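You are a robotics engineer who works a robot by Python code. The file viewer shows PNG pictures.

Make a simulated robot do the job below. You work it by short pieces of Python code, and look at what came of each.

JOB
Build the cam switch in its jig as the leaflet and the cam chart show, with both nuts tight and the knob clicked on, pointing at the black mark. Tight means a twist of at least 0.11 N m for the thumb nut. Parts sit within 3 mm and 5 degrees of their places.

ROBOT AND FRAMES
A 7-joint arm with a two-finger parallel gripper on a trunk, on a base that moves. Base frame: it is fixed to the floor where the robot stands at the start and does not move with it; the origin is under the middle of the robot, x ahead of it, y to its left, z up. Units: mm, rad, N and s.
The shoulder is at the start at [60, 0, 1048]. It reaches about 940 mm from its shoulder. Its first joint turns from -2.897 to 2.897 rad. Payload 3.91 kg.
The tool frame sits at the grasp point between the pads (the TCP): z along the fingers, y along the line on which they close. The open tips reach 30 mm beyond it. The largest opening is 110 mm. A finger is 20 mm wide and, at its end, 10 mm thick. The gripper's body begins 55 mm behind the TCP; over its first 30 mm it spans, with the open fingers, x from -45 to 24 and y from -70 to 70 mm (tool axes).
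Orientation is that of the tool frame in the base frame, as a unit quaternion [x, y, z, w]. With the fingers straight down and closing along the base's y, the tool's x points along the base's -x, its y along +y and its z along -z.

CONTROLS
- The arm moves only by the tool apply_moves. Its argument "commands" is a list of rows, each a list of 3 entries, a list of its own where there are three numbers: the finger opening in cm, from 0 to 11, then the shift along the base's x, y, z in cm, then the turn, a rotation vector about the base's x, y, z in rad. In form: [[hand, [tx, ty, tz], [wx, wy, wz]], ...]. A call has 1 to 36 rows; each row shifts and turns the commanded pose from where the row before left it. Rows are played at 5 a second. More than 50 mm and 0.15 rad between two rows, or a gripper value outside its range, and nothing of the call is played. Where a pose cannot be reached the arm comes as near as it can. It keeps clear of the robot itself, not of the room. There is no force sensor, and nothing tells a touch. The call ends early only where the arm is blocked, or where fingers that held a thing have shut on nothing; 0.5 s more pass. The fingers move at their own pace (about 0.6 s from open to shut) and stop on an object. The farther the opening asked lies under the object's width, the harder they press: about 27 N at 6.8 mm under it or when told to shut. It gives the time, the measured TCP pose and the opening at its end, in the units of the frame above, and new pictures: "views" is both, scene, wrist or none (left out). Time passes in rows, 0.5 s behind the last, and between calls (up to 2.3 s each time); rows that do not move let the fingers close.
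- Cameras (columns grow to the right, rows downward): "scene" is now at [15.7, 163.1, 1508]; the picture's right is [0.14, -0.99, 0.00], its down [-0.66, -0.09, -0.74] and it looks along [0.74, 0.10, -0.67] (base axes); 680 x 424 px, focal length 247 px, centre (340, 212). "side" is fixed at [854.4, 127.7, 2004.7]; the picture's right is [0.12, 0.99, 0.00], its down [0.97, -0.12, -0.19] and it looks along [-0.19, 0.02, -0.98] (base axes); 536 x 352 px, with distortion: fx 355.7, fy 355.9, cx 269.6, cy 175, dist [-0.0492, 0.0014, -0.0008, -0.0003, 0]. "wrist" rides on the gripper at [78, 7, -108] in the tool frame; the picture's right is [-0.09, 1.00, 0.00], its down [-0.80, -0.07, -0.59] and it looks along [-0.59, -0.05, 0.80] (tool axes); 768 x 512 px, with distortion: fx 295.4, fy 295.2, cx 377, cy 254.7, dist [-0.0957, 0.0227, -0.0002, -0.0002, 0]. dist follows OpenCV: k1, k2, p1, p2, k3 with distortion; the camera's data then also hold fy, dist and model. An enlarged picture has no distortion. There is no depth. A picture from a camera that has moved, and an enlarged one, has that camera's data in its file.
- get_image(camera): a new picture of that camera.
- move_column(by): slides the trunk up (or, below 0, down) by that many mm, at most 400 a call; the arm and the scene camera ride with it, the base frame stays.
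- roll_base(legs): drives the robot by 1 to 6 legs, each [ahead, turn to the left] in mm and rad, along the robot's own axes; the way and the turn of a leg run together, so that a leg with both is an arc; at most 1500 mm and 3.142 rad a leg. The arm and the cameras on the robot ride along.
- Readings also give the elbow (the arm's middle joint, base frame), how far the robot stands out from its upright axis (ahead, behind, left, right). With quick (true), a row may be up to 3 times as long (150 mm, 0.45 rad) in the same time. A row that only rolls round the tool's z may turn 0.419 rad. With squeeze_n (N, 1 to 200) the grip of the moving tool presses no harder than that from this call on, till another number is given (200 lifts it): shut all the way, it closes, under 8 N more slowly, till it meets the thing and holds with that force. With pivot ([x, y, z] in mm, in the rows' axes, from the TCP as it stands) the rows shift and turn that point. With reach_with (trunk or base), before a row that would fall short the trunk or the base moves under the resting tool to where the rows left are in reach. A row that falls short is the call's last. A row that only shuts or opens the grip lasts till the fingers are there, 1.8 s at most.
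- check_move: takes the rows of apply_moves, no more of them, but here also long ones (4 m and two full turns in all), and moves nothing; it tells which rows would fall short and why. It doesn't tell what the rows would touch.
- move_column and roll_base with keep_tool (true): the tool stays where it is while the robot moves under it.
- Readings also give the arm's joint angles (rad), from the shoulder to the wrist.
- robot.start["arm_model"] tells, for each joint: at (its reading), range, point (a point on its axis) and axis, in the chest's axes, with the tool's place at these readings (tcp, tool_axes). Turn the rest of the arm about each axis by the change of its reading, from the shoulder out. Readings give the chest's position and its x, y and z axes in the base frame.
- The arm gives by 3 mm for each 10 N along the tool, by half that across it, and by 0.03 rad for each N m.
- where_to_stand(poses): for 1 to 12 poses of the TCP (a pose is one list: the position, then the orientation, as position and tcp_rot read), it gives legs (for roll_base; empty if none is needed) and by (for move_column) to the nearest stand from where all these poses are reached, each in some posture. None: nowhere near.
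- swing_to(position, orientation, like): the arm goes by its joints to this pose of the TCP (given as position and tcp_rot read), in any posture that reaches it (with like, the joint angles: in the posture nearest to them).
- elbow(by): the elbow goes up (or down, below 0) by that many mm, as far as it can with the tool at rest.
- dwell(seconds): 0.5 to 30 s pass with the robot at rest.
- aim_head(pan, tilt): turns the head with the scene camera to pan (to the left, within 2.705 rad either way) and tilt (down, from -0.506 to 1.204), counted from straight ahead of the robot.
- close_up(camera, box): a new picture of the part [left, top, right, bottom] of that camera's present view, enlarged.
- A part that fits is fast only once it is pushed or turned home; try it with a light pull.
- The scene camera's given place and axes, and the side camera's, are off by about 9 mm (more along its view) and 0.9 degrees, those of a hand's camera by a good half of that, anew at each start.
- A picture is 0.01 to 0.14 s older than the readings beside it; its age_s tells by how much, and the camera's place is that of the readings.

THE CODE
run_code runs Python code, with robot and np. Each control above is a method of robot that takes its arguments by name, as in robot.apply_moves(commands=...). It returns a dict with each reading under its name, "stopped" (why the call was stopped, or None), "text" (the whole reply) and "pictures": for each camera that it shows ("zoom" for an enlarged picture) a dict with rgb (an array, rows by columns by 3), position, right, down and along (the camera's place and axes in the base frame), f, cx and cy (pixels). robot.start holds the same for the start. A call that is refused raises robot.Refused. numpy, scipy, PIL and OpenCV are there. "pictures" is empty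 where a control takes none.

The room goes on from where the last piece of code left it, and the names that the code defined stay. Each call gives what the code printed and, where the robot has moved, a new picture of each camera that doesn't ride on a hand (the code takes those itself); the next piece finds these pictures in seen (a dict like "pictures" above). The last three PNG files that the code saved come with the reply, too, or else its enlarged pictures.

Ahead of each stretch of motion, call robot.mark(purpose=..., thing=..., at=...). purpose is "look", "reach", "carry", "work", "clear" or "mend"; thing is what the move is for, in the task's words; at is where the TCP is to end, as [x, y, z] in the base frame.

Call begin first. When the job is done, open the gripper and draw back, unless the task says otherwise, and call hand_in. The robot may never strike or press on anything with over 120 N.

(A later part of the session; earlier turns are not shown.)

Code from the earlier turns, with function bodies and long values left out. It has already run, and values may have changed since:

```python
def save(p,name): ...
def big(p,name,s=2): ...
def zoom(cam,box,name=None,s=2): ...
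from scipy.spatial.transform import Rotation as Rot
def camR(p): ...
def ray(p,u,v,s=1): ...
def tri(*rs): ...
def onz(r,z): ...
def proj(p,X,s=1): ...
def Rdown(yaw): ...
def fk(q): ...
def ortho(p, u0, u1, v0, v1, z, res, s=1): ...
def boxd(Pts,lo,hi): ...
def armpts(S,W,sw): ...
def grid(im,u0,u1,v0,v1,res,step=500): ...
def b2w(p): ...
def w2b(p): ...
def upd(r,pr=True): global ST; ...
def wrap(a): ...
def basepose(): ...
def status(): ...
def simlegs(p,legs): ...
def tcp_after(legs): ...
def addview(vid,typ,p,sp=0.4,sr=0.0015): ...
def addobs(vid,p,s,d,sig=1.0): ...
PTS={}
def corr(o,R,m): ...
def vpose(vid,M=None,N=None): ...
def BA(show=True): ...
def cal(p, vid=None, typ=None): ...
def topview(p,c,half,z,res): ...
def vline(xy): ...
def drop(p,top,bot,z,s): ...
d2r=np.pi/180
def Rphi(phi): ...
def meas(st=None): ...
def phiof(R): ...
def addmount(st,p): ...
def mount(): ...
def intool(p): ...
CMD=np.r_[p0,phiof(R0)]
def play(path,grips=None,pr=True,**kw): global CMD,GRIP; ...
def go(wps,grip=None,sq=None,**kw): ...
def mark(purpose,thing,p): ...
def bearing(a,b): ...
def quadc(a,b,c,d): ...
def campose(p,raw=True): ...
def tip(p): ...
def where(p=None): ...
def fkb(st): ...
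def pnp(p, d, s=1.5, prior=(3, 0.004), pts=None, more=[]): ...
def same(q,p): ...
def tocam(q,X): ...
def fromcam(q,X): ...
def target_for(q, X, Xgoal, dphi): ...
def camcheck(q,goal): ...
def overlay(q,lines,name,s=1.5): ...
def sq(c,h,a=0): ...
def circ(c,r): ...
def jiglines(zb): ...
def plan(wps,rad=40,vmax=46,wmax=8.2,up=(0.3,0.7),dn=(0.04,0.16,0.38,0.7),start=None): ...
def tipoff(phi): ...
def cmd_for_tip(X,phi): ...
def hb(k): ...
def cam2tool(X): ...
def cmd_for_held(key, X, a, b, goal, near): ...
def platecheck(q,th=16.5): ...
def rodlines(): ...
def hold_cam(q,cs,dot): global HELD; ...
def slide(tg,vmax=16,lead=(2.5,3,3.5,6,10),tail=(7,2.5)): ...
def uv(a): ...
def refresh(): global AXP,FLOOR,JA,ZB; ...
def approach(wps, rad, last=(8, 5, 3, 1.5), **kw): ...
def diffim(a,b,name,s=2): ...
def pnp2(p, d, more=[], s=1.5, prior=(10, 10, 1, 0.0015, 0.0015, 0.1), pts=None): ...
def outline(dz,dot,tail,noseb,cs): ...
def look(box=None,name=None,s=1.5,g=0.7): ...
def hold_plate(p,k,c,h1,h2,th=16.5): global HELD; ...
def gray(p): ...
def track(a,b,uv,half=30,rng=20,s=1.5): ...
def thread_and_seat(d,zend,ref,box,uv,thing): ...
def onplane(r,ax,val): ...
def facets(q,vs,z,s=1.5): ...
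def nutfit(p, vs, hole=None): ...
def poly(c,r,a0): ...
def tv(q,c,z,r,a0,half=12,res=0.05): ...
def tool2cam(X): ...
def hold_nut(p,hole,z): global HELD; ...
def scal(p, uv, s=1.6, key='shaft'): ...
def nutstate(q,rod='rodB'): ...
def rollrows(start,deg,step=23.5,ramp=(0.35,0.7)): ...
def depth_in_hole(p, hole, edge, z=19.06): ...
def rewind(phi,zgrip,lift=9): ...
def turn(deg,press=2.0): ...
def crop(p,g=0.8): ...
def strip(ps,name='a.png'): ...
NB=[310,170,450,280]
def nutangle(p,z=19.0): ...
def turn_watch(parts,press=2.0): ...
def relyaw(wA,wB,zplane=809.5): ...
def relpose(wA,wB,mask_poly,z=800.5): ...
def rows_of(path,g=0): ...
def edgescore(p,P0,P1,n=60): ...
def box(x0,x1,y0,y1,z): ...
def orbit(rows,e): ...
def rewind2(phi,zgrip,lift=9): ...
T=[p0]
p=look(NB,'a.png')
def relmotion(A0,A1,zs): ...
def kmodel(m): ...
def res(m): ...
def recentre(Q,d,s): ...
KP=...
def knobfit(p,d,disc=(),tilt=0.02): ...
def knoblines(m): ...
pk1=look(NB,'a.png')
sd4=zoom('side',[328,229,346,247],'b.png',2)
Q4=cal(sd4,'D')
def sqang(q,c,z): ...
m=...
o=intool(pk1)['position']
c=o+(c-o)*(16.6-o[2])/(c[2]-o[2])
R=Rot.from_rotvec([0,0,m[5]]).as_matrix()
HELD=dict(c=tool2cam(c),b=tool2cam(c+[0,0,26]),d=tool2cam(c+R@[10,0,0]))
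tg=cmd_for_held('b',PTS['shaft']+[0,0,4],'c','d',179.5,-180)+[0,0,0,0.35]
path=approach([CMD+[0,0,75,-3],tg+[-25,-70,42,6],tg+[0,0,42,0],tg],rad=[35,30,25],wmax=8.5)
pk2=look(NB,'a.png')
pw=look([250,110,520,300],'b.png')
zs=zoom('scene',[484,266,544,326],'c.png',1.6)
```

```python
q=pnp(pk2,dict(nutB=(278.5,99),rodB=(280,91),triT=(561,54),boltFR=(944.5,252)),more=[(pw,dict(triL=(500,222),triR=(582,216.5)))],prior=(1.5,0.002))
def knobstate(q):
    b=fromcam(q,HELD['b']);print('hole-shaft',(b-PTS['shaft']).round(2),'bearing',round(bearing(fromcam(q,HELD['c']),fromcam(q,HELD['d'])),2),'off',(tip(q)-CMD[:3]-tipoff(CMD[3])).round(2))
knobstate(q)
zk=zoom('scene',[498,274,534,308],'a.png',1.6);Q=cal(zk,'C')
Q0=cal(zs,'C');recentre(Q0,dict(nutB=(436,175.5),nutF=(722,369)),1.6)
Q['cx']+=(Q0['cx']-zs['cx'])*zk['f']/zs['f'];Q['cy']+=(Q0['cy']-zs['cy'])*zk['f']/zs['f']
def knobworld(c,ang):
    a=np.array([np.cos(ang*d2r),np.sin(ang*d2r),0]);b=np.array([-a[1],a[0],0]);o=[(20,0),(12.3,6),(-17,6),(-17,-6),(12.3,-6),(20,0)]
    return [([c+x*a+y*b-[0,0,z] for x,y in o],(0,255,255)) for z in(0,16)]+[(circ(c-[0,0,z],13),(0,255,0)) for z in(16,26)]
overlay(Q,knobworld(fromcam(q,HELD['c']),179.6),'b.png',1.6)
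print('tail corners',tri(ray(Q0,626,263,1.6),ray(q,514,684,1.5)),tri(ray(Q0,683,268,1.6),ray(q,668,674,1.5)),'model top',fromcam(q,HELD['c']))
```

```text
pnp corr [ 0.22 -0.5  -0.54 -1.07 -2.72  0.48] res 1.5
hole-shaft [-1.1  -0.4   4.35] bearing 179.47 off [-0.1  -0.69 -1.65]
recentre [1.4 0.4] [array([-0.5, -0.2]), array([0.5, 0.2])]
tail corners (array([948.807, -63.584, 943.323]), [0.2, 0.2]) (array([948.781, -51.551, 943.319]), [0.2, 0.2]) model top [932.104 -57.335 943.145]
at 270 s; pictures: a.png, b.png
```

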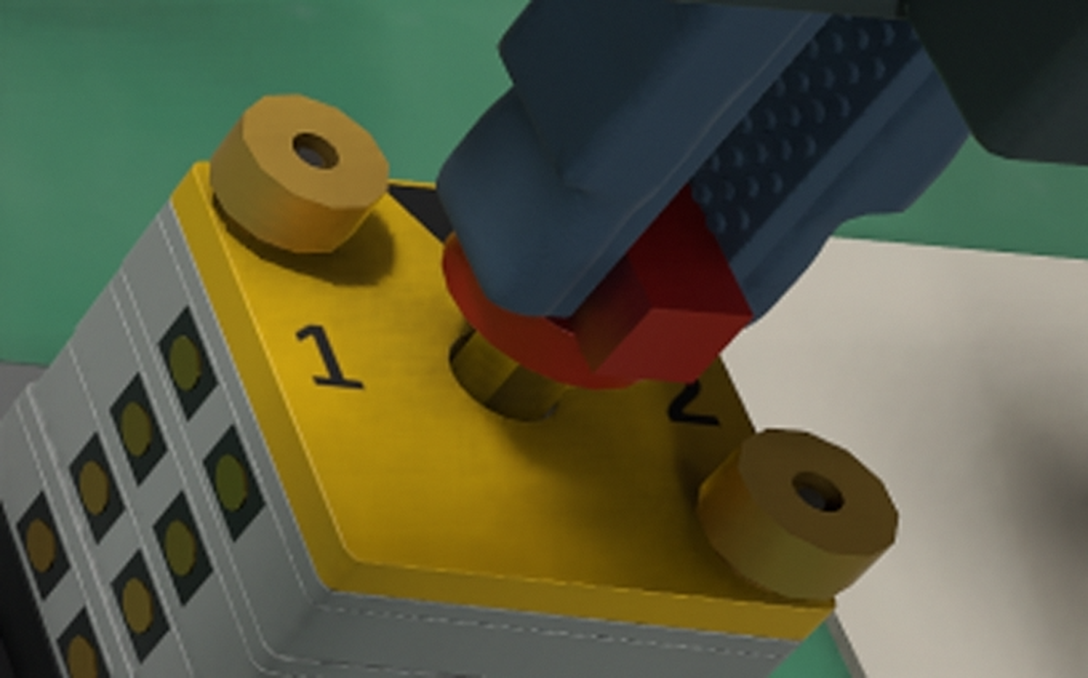

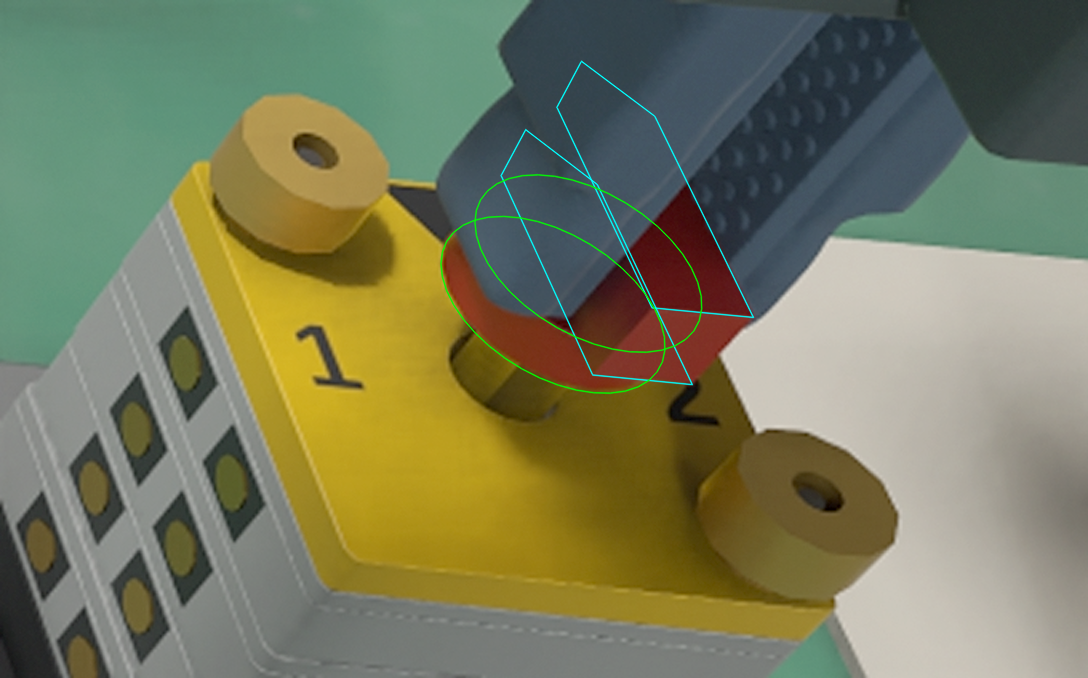

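```python
c=CMD.copy();d=np.array([1.15,0.45]);mark('carry','knob',c+[d[0],d[1],-11,0])
play([c+[d[0],d[1],-z,0] for z in(0.8,2.8,5.5,8.5,11)])
pk3=look(NB,'a.png');where(pk3);print('slip',track(pk2,pk3,(575,490)))
pw=look([250,110,520,300],'b.png');zk=zoom('scene',[498,274,534,308],'c.png',1.6)
```

```text
rows 5 t=271.3 cmd [ 931.74  -56.43  950.4  -179.53] meas-cmd [ 1.66 -1.29 -1.5 ] rot(mrad) [ 3.5 -2.8 -6.8] open 10.8 q [-0.417, 1.045, -1.503, 2.051, 1.119, 1.279, 1.571] chest [1345.6 -307.3 1049. ]
cam-tcp [932.5  -58.72 948.54] -cmd [ 0.76 -2.28 -1.86] rot [ 2.3 -1.7 -6. ] tip [932.43 -58.4  918.39]
slip (array([ 0.038, -0.02 ]), 0.9973797798156738)
at 271 s; pictures: scene, side, a.png, b.png, c.png
```

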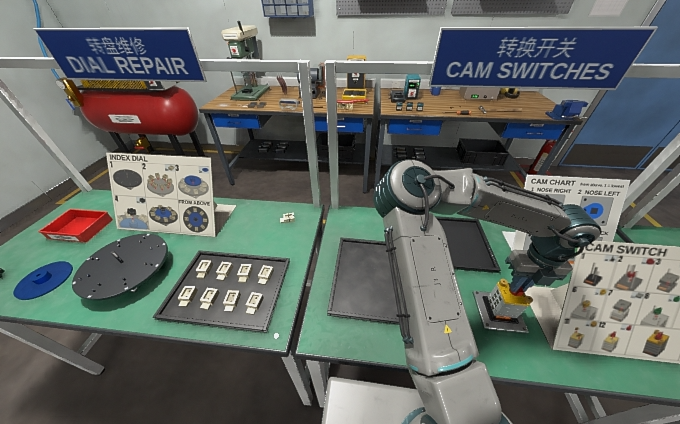

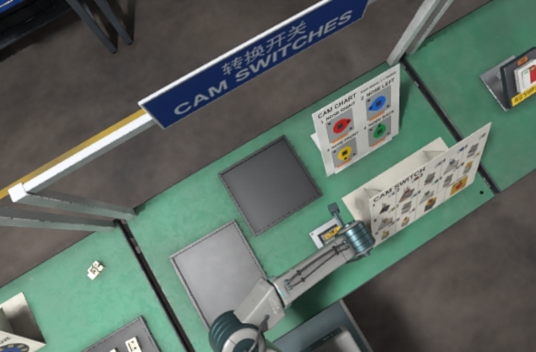

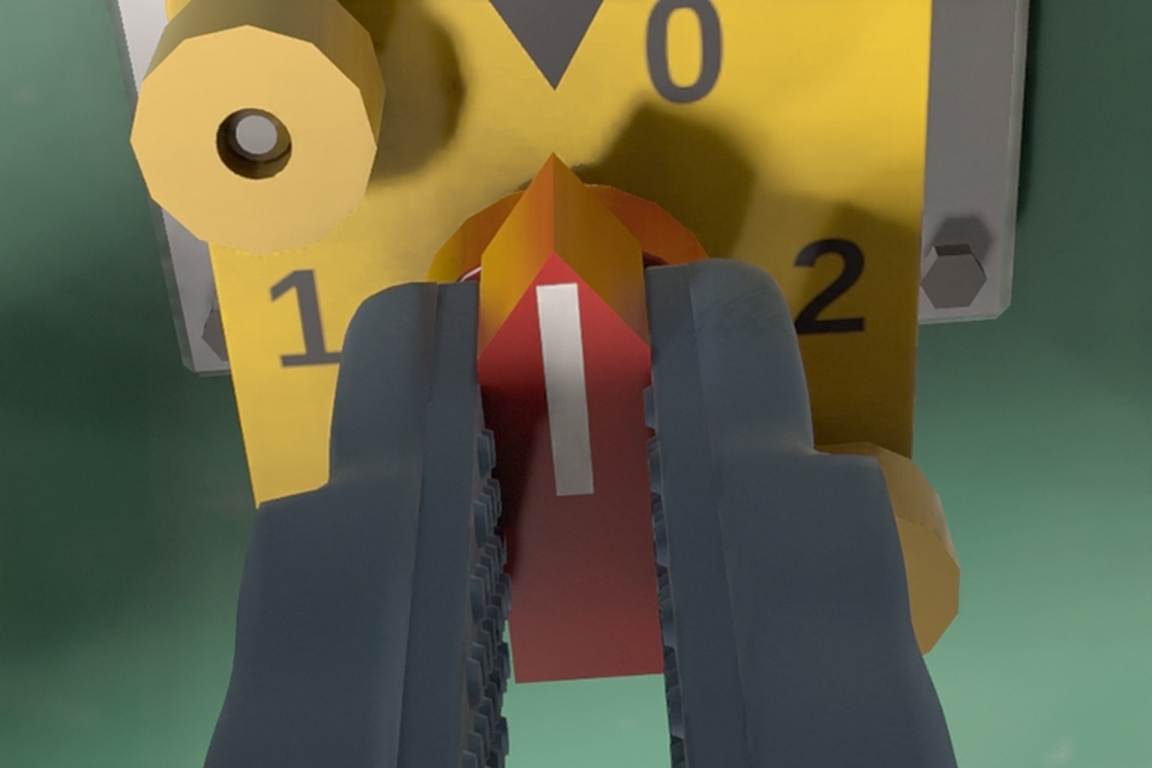

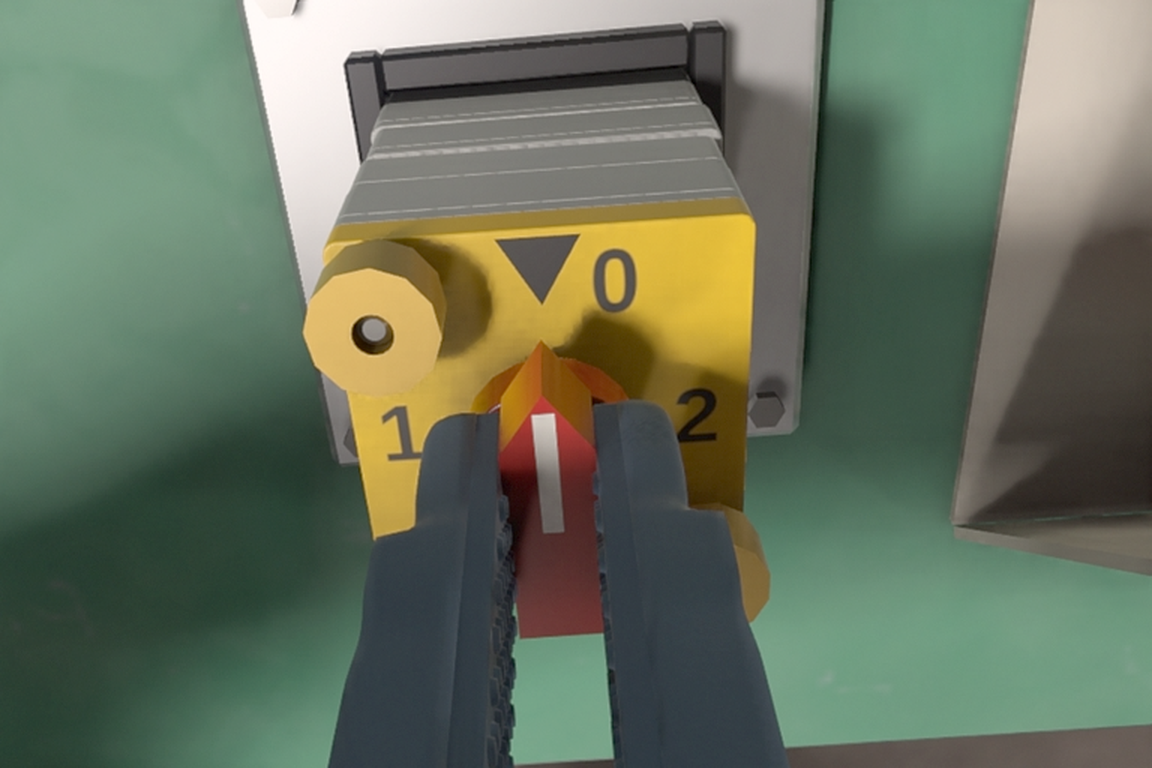

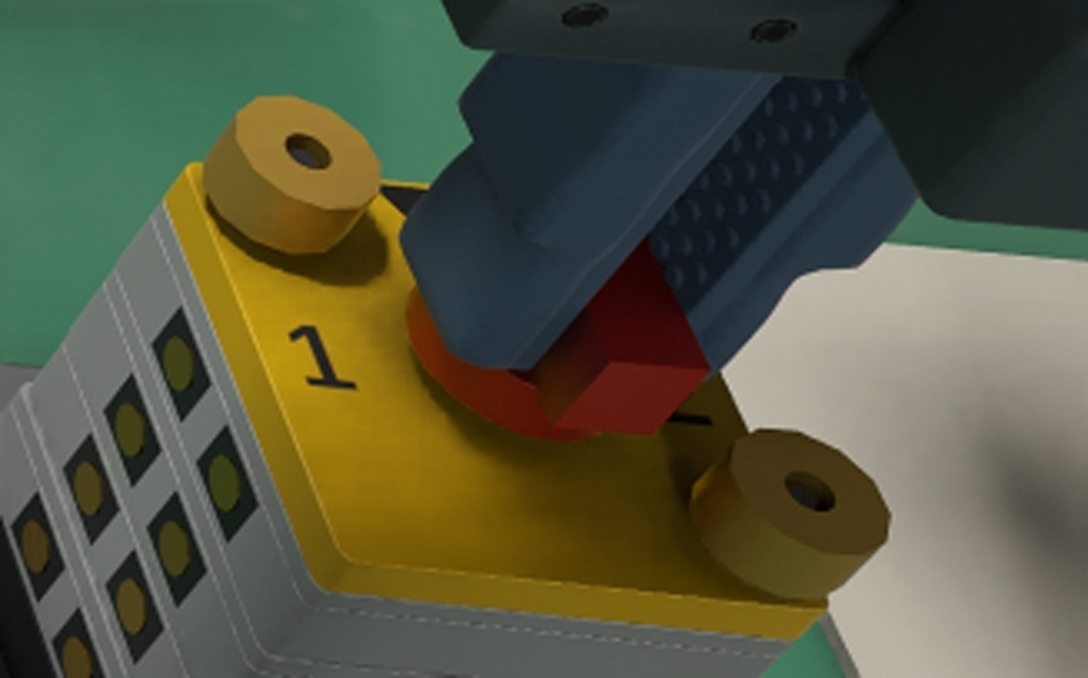

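```python
REF=dict(nutB=(254,144),triT=(555,91),boltFR=(953,279.5))
q3=pnp(pk3,REF,more=[(pw,dict(triL=(495,239.5),triR=(581,234)))],prior=(1.5,0.002));knobstate(q3)
def kmeas(p):
    d={}
    for k,v in REF.items():
        s,sc=track(pk3,p,v,half=28,rng=30);d[k]=np.array(v)+s
    s2=track(pk3,p,(830,285),half=34,rng=30)[0];sl=track(pk3,p,(575,490))[0]
    print('shift nutB',(d['nutB']-REF['nutB']).round(1),'tri',(d['triT']-REF['triT']).round(1),'bolt',(d['boltFR']-REF['boltFR']).round(1),'"2"',s2.round(1),'knob in hand',sl.round(1))
    q=pnp(p,d,prior=(1.5,0.002));knobstate(q);return q
c=CMD.copy();mark('work','knob',c-[0,0,5,0])
play([c+[0,0.2,-z,0] for z in(2,4,6,8,10.3)])
pk4=look(NB,'a.png');where(pk4);q4=kmeas(pk4)
zk4=zoom('scene',[498,274,534,308],'c.png',1.6);print('scene: knob',track(zk,zk4,(610,365),rng=40,s=1.6),'nut',track(zk,zk4,(308,152),s=1.6))
```

```text
pnp corr [ 1.61 -0.82 -0.57 -0.32 -1.31  0.15] res 0.9
hole-shaft [ 0.15  0.02 -6.85] bearing 179.46 off [-0.03 -0.74 -1.85]
rows 5 t=272.5 cmd [ 931.74  -56.23  940.1  -179.53] meas-cmd [ 1.76 -1.75  4.8 ] rot(mrad) [ 1.5 -2.4 -6.8] open 10.8 q [-0.41, 1.047, -1.494, 2.053, 1.124, 1.274, 1.566] chest [1346.1 -308.9 1049.6]
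cam-tcp [933.13 -57.77 945.94] -cmd [ 1.39 -1.53  5.84] rot [ 2.3 -0.5 -6.2] tip [933.03 -57.45 915.79]
shift nutB [-11.8  14.4] tri [-5.3 11.9] bolt [1.5 9.2] "2" [ 0.9 13.5] knob in hand [ 0.1 -0.1]
 pnp corr [ 1.03 -1.39 -0.06 -0.64 -1.41  0.54] res 0.8
hole-shaft [  0.57   0.4  -10.16] bearing 179.42 off [ 0.41 -0.57  5.14]
scene: knob (array([-6.144, 19.303]), 0.9930291175842285) nut (array([1.609, 2.432]), 0.9867367148399353)
at 273 s; pictures: scene, side, a.png, c.png
```

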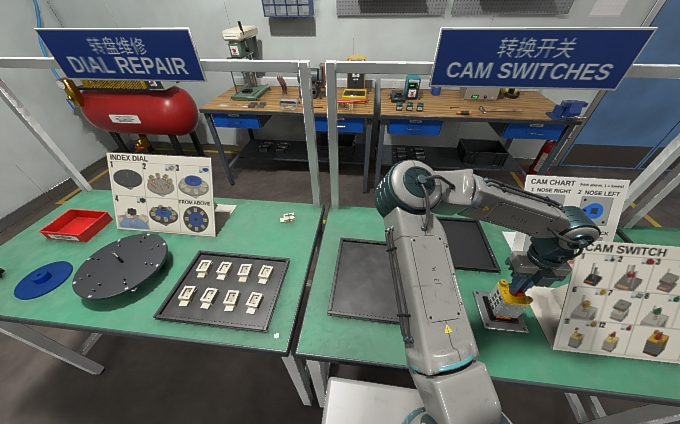

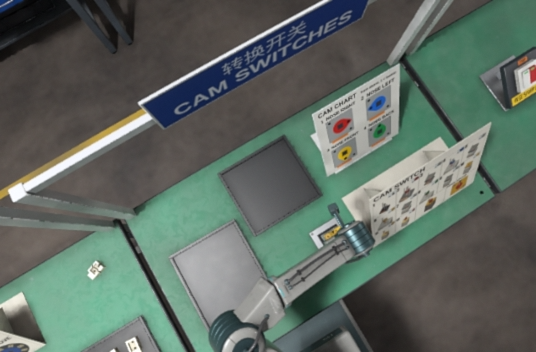

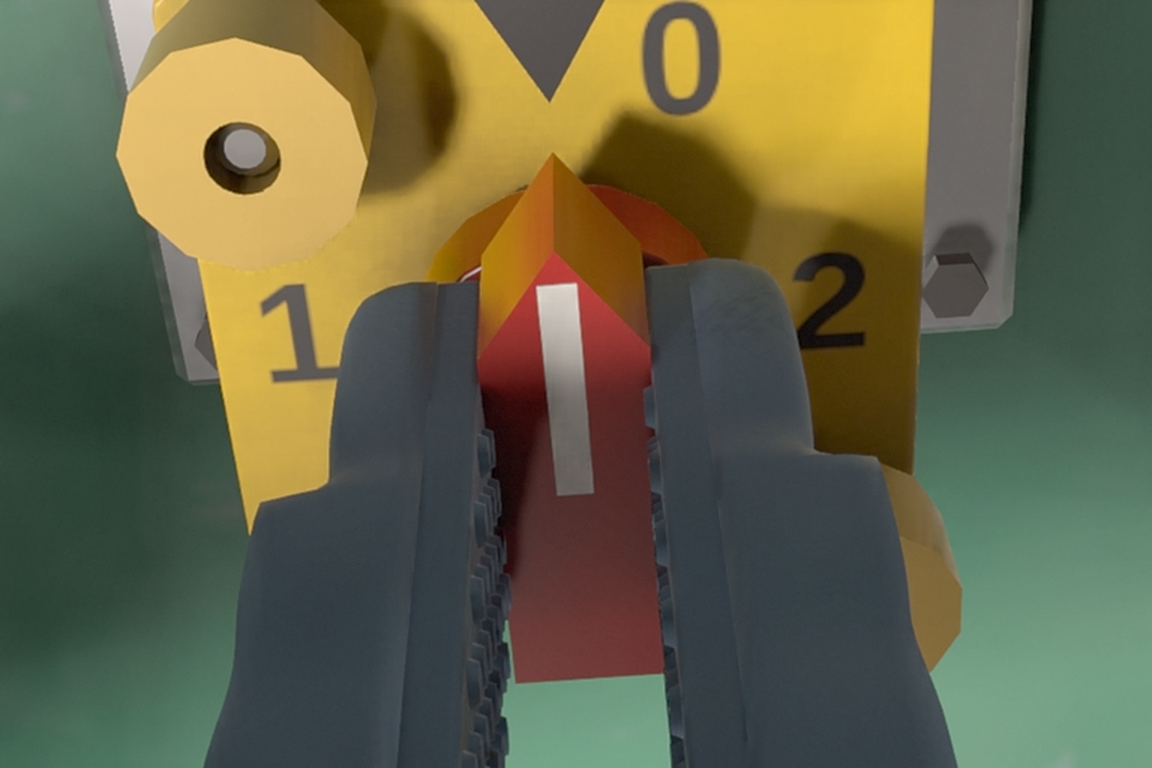

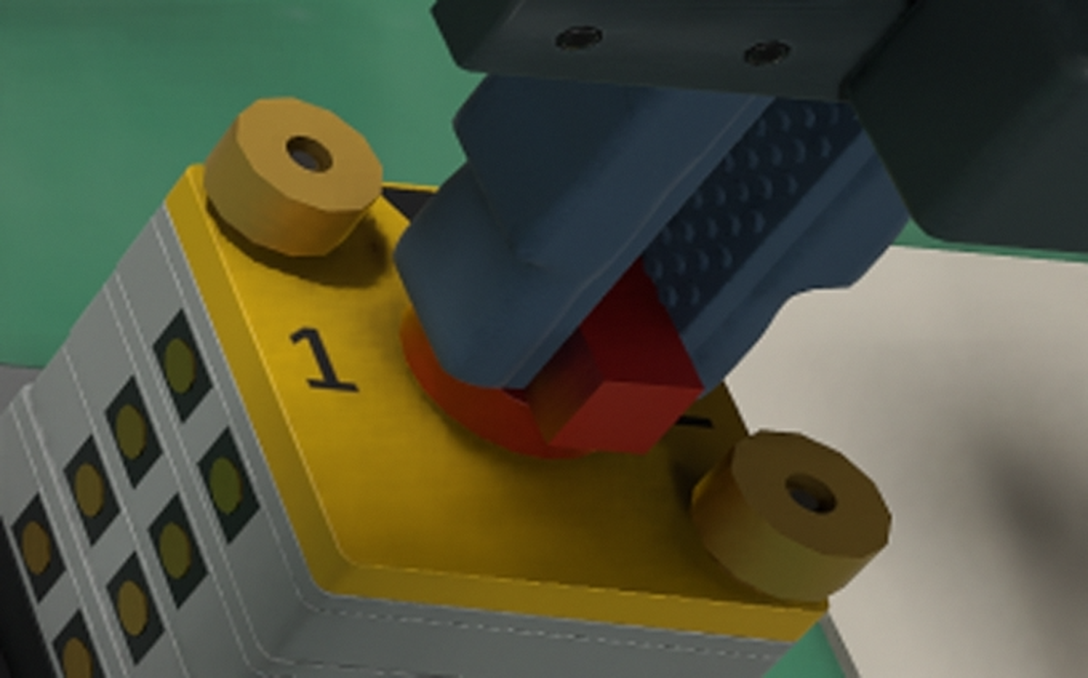

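```python
c=CMD.copy();mark('work','knob',c+[0,0,9,0])
play([c+[0,0,z,0] for z in(3.5,7,9.0)])
pk5=look(NB,'a.png');where(pk5);q5=kmeas(pk5)
zk5=zoom('scene',[498,274,534,308],'c.png',1.6);print('scene: knob',track(zk4,zk5,(604,384),rng=40,s=1.6),'nut',track(zk4,zk5,(308,152),s=1.6))
```

```text
rows 3 t=273.6 cmd [ 931.74  -56.23  949.1  -179.53] meas-cmd [ 0.1  -2.76 -3.3 ] rot(mrad) [ 2.7 -6.7 -4.8] open 10.8 q [-0.414, 1.045, -1.496, 2.051, 1.115, 1.274, 1.571] chest [1345.3 -308.7 1048.3]
cam-tcp [932.66 -58.08 945.8 ] -cmd [ 0.92 -1.84 -3.3 ] rot [ 2.7 -7.7 -2.6] tip [932.77 -57.75 915.65]
shift nutB [-12.5  15.1] tri [-5.7 12.2] bolt [3.3 6.8] "2" [ 0.9 13.5] knob in hand [-0. -0.]
 pnp corr [ 1.56 -1.29  1.01  0.29 -2.83 -0.01] res 1.7
hole-shaft [  1.     0.35 -11.18] bearing 179.61 off [ 0.76 -0.61 -4.89]
scene: knob (array([-2.867, -7.48 ]), 0.9915586113929749) nut (array([-4.486, -5.434]), 0.9882252216339111)
at 274 s; pictures: scene, side, a.png, c.png
```

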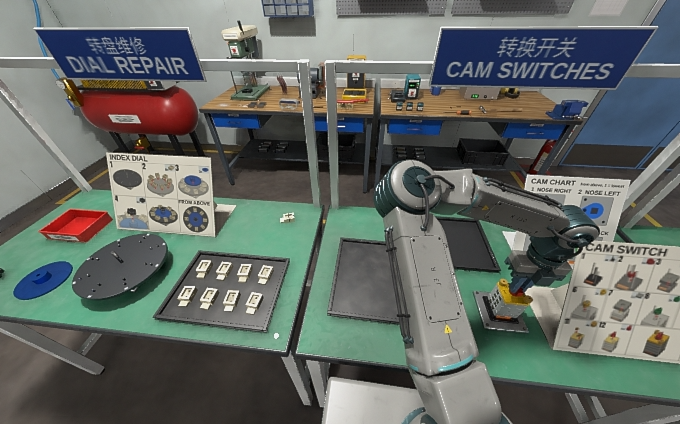

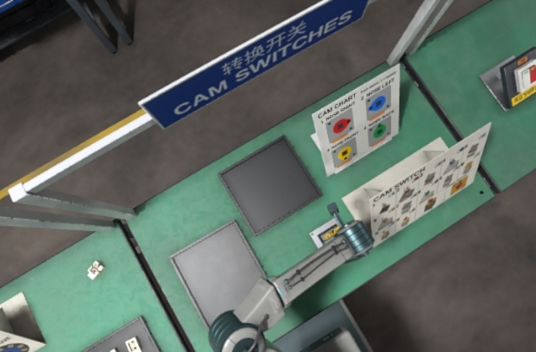

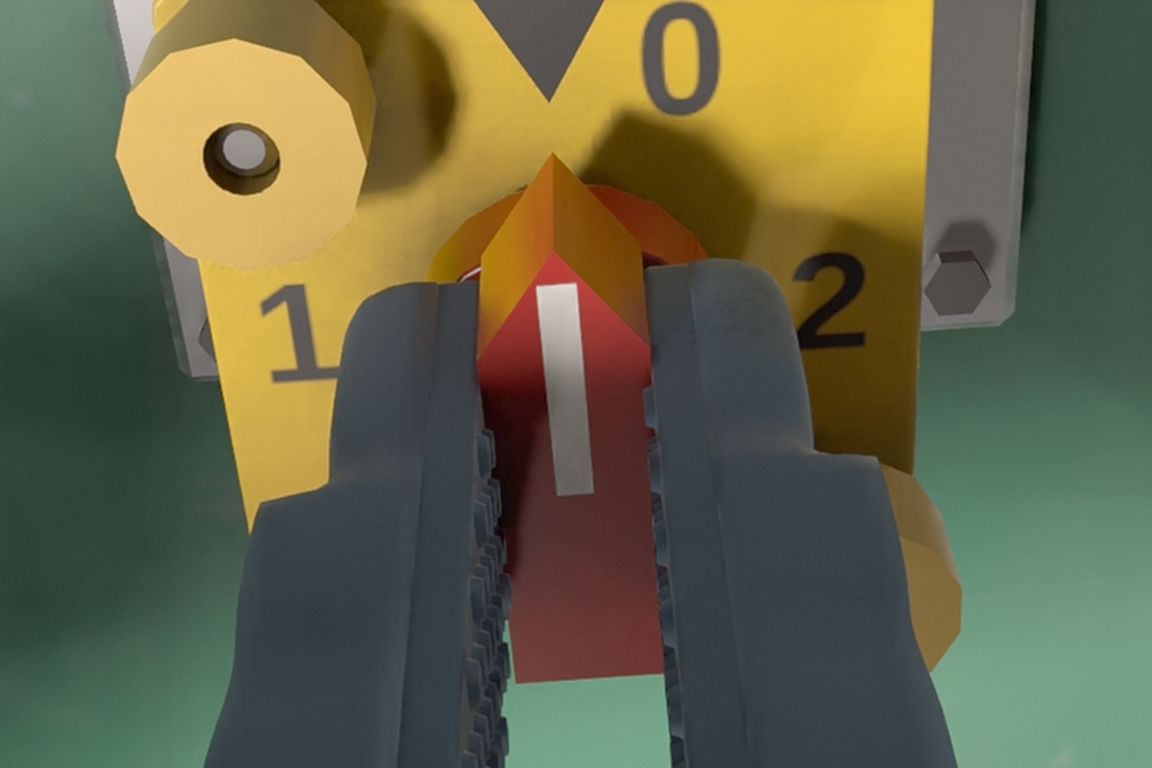

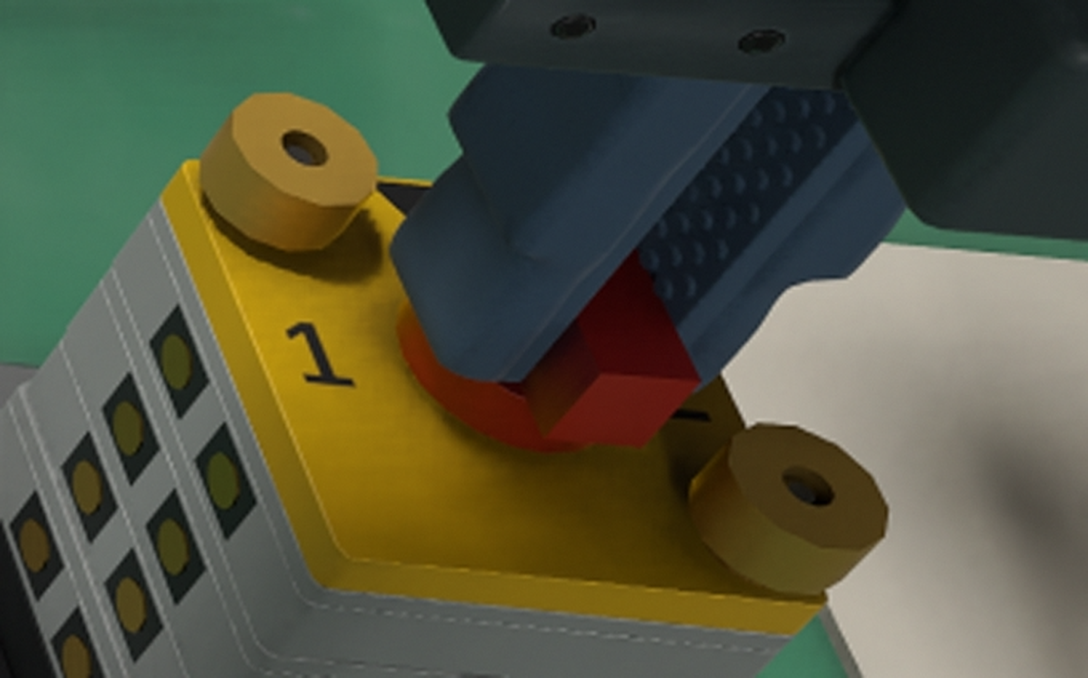

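```python
zA=zoom('scene',[484,266,544,330]);sA=zoom('side',[305,215,365,265])
c=CMD.copy();mark('work','knob',c+[0,0,2,0]);play([c+[0,0,1,0],c+[0,0,2,0]])
pk6=look(NB,'a.png');where(pk6);q6=kmeas(pk6)
zB=zoom('scene',[484,266,544,330],'c.png',1.6);big(zA,'b.png',1.6)
QA=cal(zA,'C')
for n,X in(('boltBL',PTS['boltBL']),('boltFL',PTS['boltFL']),('nutB',PTS['nutB']),('nutF',PTS['nutF']),('knob',[950,-63,928.6]),('orange',[963.4,-80,822])):
    print(n,track(zA,zB,proj(QA,np.array(X),1.6)[0],half=18,rng=10,s=1.6))
```

```text
rows 2 t=274.3 cmd [ 931.74  -56.23  951.1  -179.53] meas-cmd [ 2.19 -1.29 -4.1 ] rot(mrad) [ 1.1 -4.3 -6.8] open 10.8 q [-0.414, 1.042, -1.496, 2.053, 1.115, 1.274, 1.569] chest [1345.2 -308.7 1048.5]
cam-tcp [931.87 -57.92 945.95] -cmd [ 0.12 -1.68 -5.15] rot [ 0.2 -4.3 -3.7] tip [931.87 -57.67 915.8 ]
shift nutB [-12.5  15.2] tri [-5.8 12.2] bolt [2.7 3.8] "2" [ 1.  13.5] knob in hand [-0.  0.]
 pnp corr [ 1.53 -0.82  0.44 -2.88 -2.37  1.6 ] res 1.1
hole-shaft [  0.58   0.44 -10.04] bearing 179.48 off [ 0.34 -0.5  -5.75]
boltBL (array([0.099, 0.576]), 0.9783002138137817)
boltFL (array([0.147, 0.614]), 0.9727230072021484)
nutB (array([ 4.029, -0.2  ]), 0.9701037406921387)
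nutF (array([ 3.482, -0.095]), 0.9956686496734619)
knob (array([ 4.044, -0.229]), 0.986648440361023)
orange (array([ 1.875, -0.999]), 0.987278163433075)
at 274 s; pictures: scene, side, a.png, c.png, b.png
```

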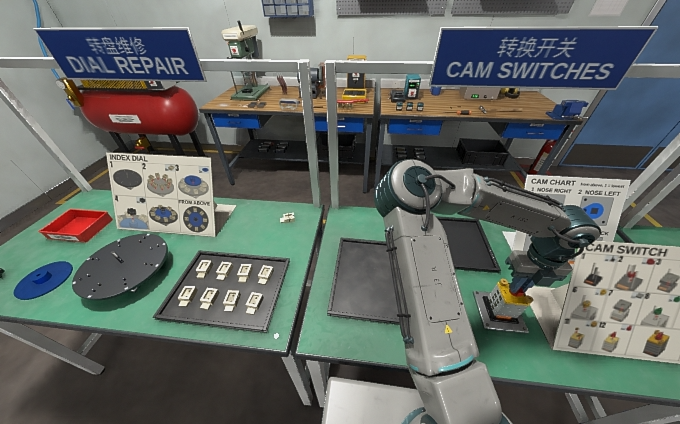

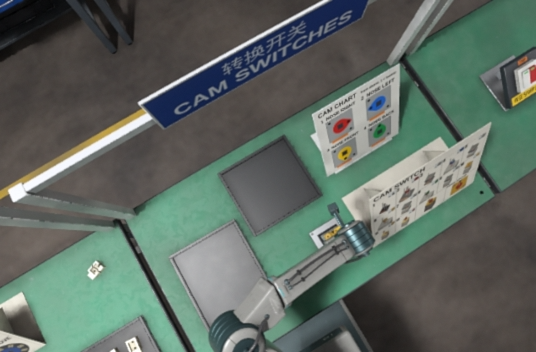

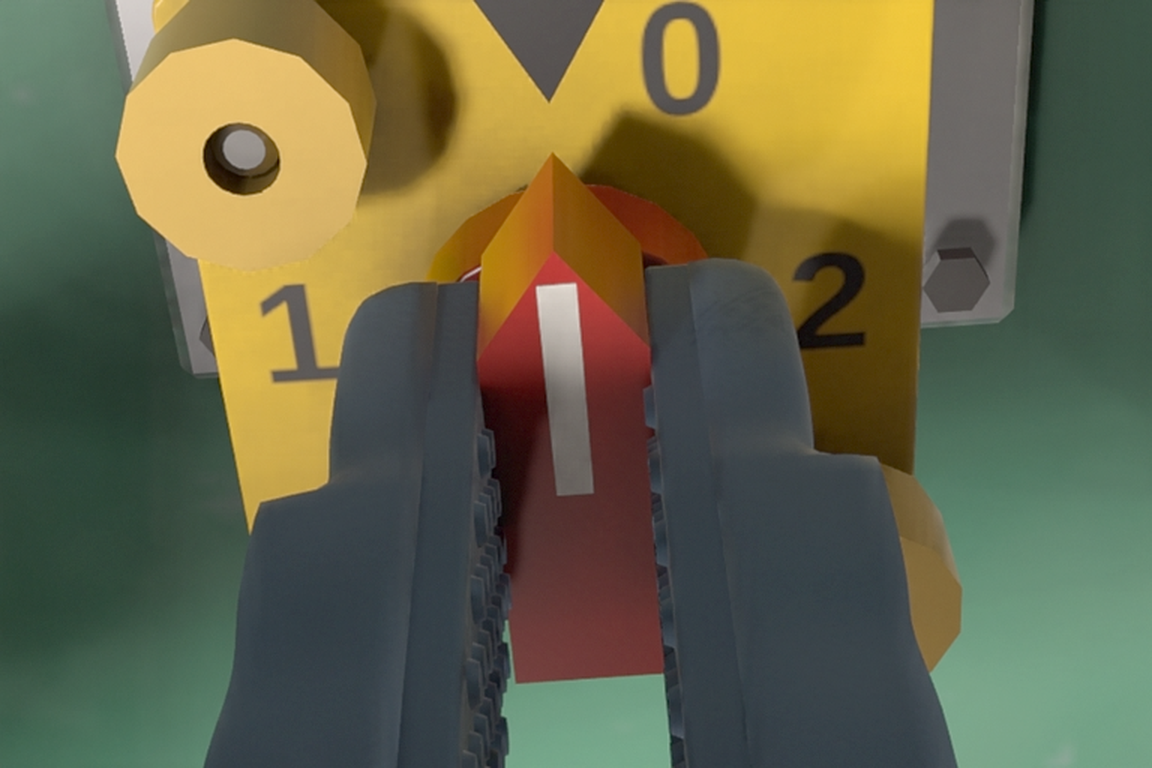

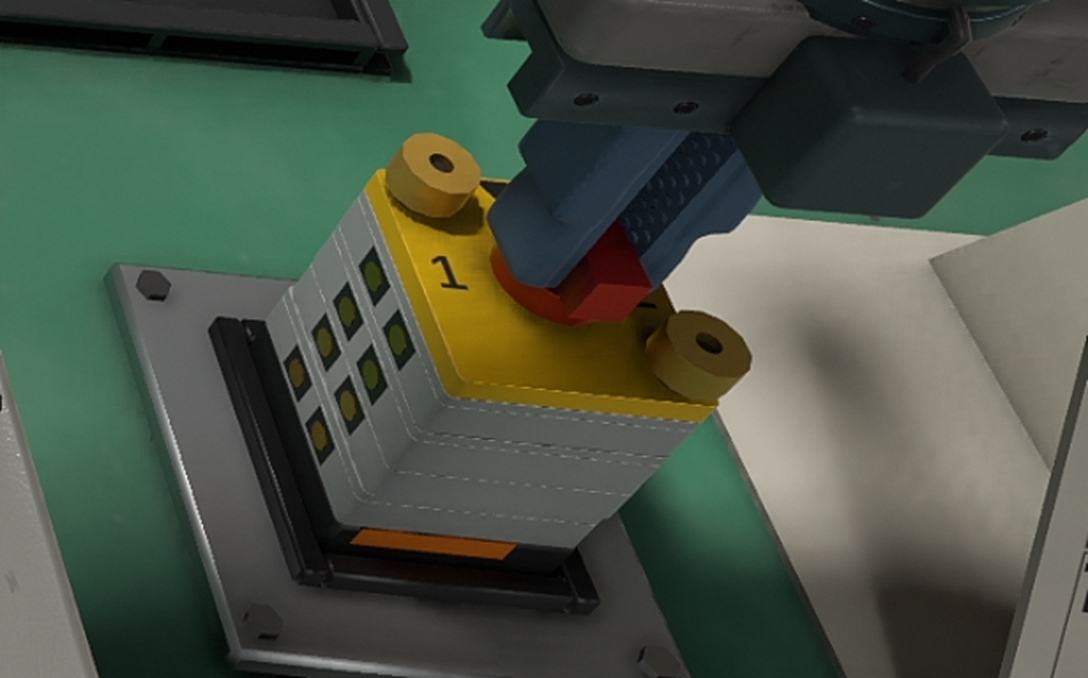

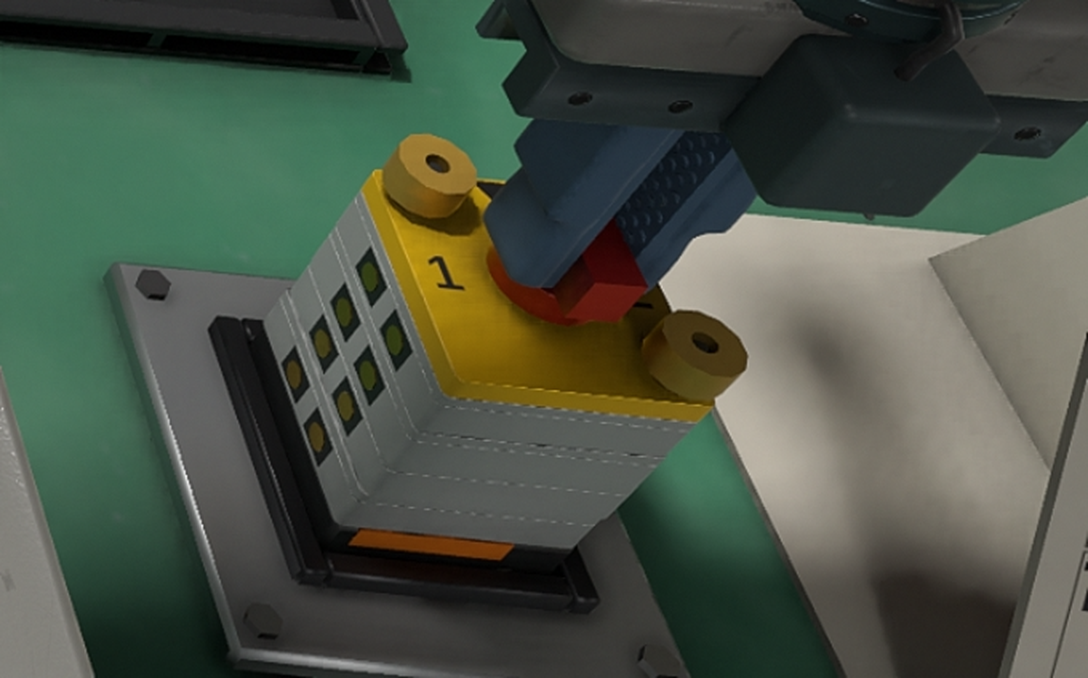

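```python
c=CMD.copy();dn=np.r_[c[:2],946.2,c[3]];end=dn+[0,-70,125,12]
mark('clear','knob',end)
rest=plan([dn+[0,0,70,0],end],rad=30,start=dn,up=(0.15,0.4,0.7),dn=(0.15,0.4,0.7))
path=[dn,dn,dn]+list(rest)
print(robot.check_move(commands=rows_of(path,2))['text'])
play(path,[0,20,20]+[20]+[40]*(len(rest)-1))
zs=zoom('scene',[480,268,540,332],'a.png',1.6);sd5=zoom('side',[305,215,365,265],'b.png',2);pf=look(None,'c.png')
```

```text
every row is in reach
rows 10 t=276.7 cmd [ 931.74 -126.23 1071.2  -167.53] meas-cmd [ 2.9  -2.15 -0.1 ] rot(mrad) [ 2.6  5.8 -7. ] open 40.0 q [-0.712, 0.897, -1.791, 2.014, 0.878, 1.454, 1.573] chest [1345.6 -308.5 1046.9]
at 277 s; pictures: scene, side, a.png, b.png, c.png
```

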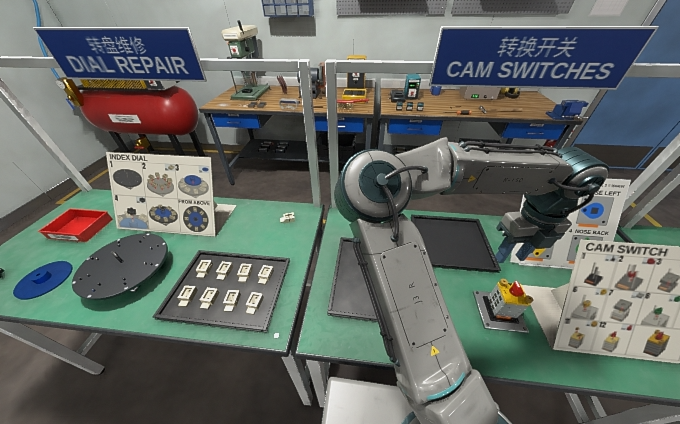

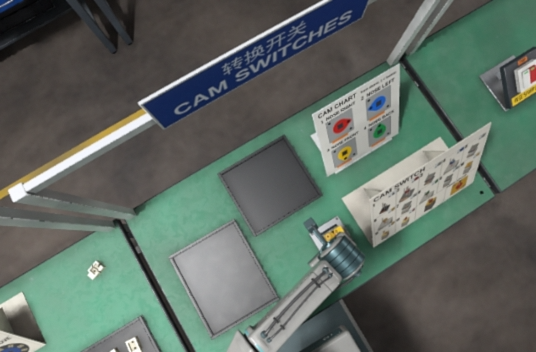

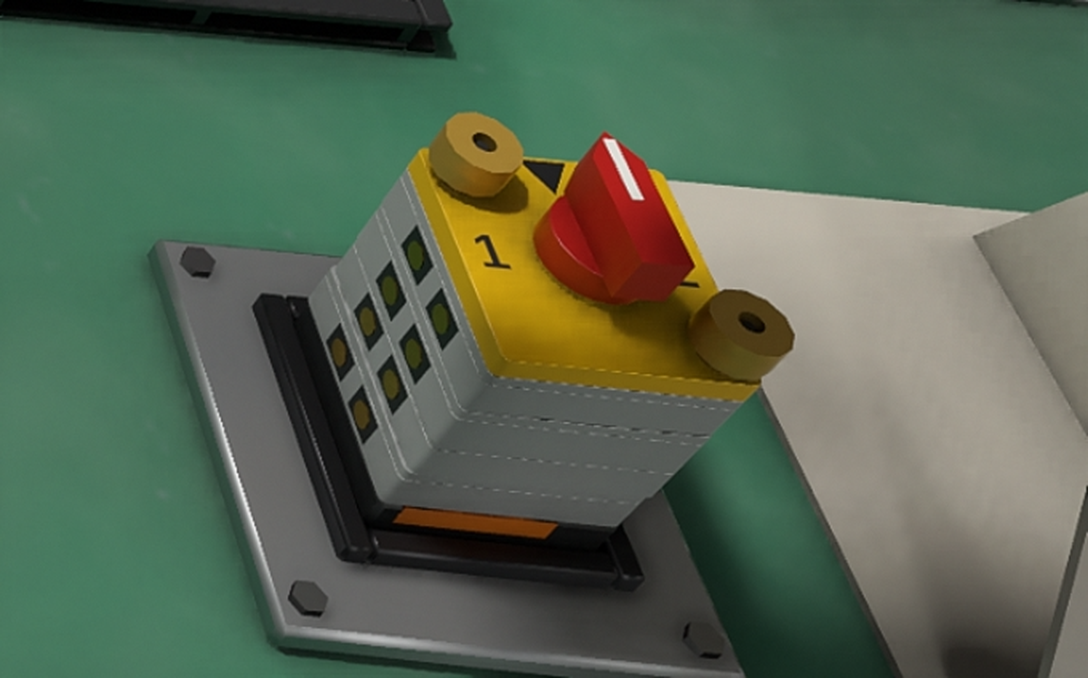

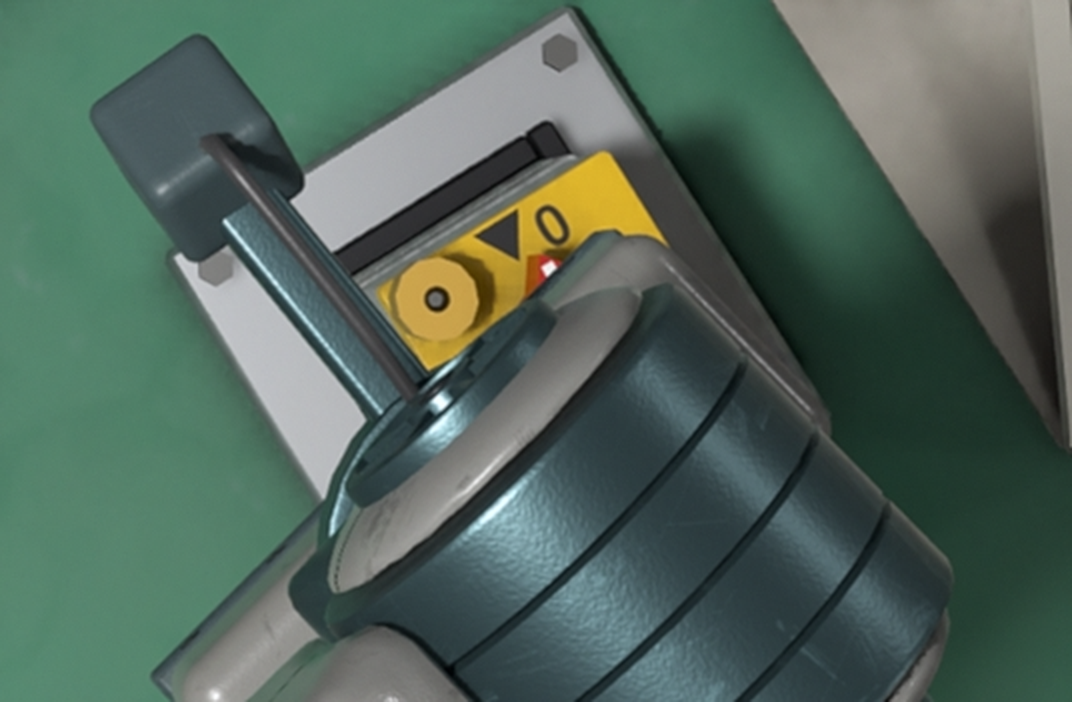

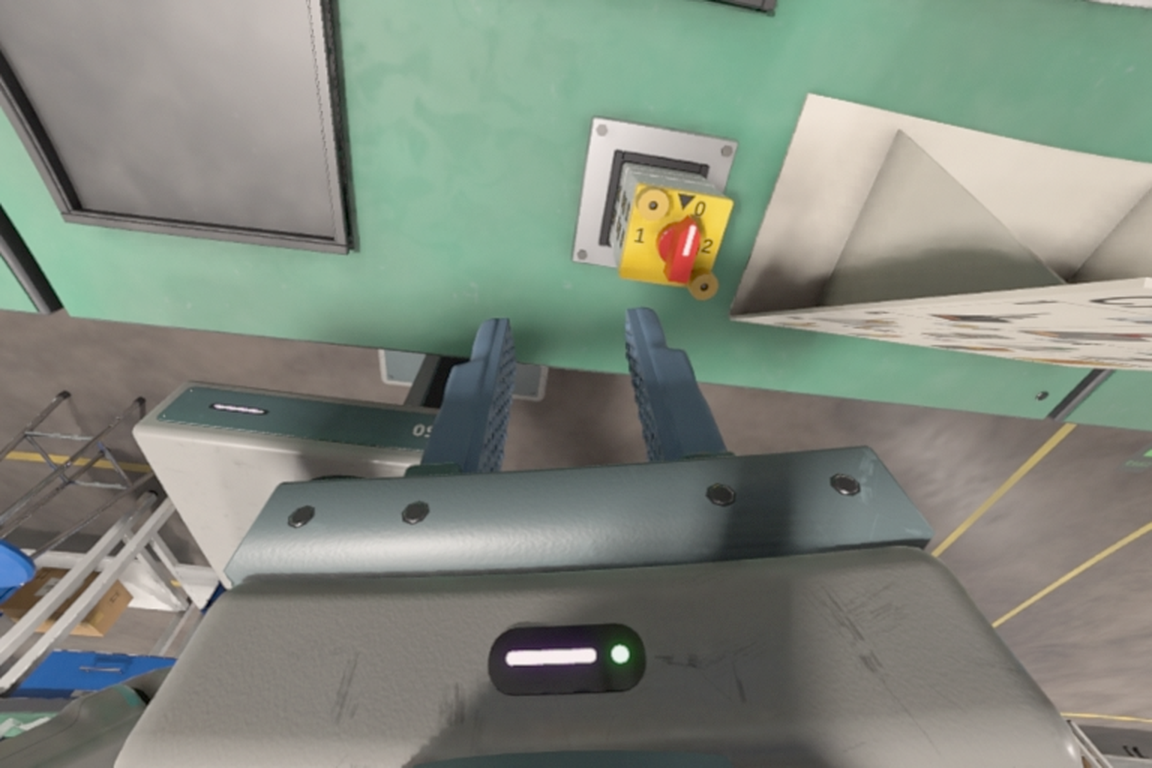

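```python
pz=look([372,70,502,208],'a.png');q=cal(pz,typ='wrist')
for k in('boltBL','boltBR','boltFL','nutB','nutF','triT'): print(k,proj(q,PTS[k],1.5).round(1))
```

```text
boltBL [[380.2 109.2]]
boltBR [[833.3 179.7]]
boltFL [[307.1 567.3]]
nutB [[563.8 387.2]]
nutF [[740.2 678.3]]
triT [[667.6 405. ]]
at 277 s; pictures: a.png
```

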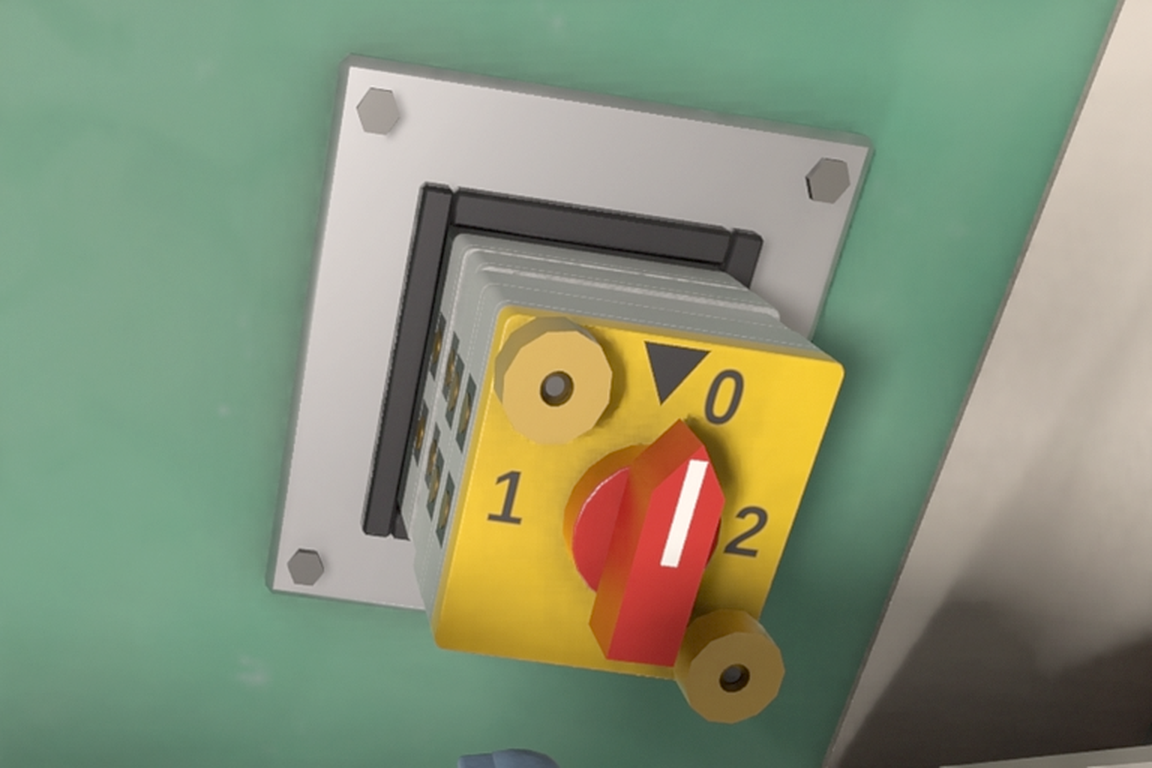

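```python
q=pnp(pz,dict(boltBL=(378,112),boltBR=(829,181),boltFL=(305.5,566.5)),prior=(1.5,0.002))
Q=cal(zs,'C');recentre(Q,dict(boltBL=(198,261),boltFL=(308,596.5),boltFR=(705.5,638)),1.6)
R_={}
for n,a,b in(('nutB',(484,141.5),(556,389)),('nutF',(752,322),(734.5,678)),('s1',(609.5,139),(699,461)),('s2',(638,199),(669,566)),('tri',(556,194),(662,405))):
    R_[n],e=tri(ray(Q,*a,1.6),ray(q,*b,1.5));print(n,R_[n].round(2),e)
tb=(onz(ray(q,643,341,1.5),R_['tri'][2])+onz(ray(q,712,351,1.5),R_['tri'][2]))/2
print('pointer',bearing(R_['s2'],R_['s1'])%360,'mark',bearing(R_['s2'],tb)%360)
```

```text
pnp corr [ 0.24  0.45 -1.56 -0.11  0.11  0.26] res 0.8
recentre [ 1.6 -0. ] [array([-0.1,  0.5]), array([-0.4, -0.4]), array([ 0.5, -0.2])]
nutB [910.62 -79.7  916.87] [0.0, 0.0]
nutF [955.84 -34.65 916.78] [0.0, 0.0]
s1 [915.71 -57.07 929.63] [0.1, 0.1]
s2 [932.84 -57.12 929.89] [0.1, 0.1]
tri [914.09 -57.21 901.82] [0.0, 0.0]
pointer 179.83147213547548 mark 180.3810322894603
at 277 s; pictures: none, as the robot has not moved
```

Request:
hand_in()

```text
Handed in.
```

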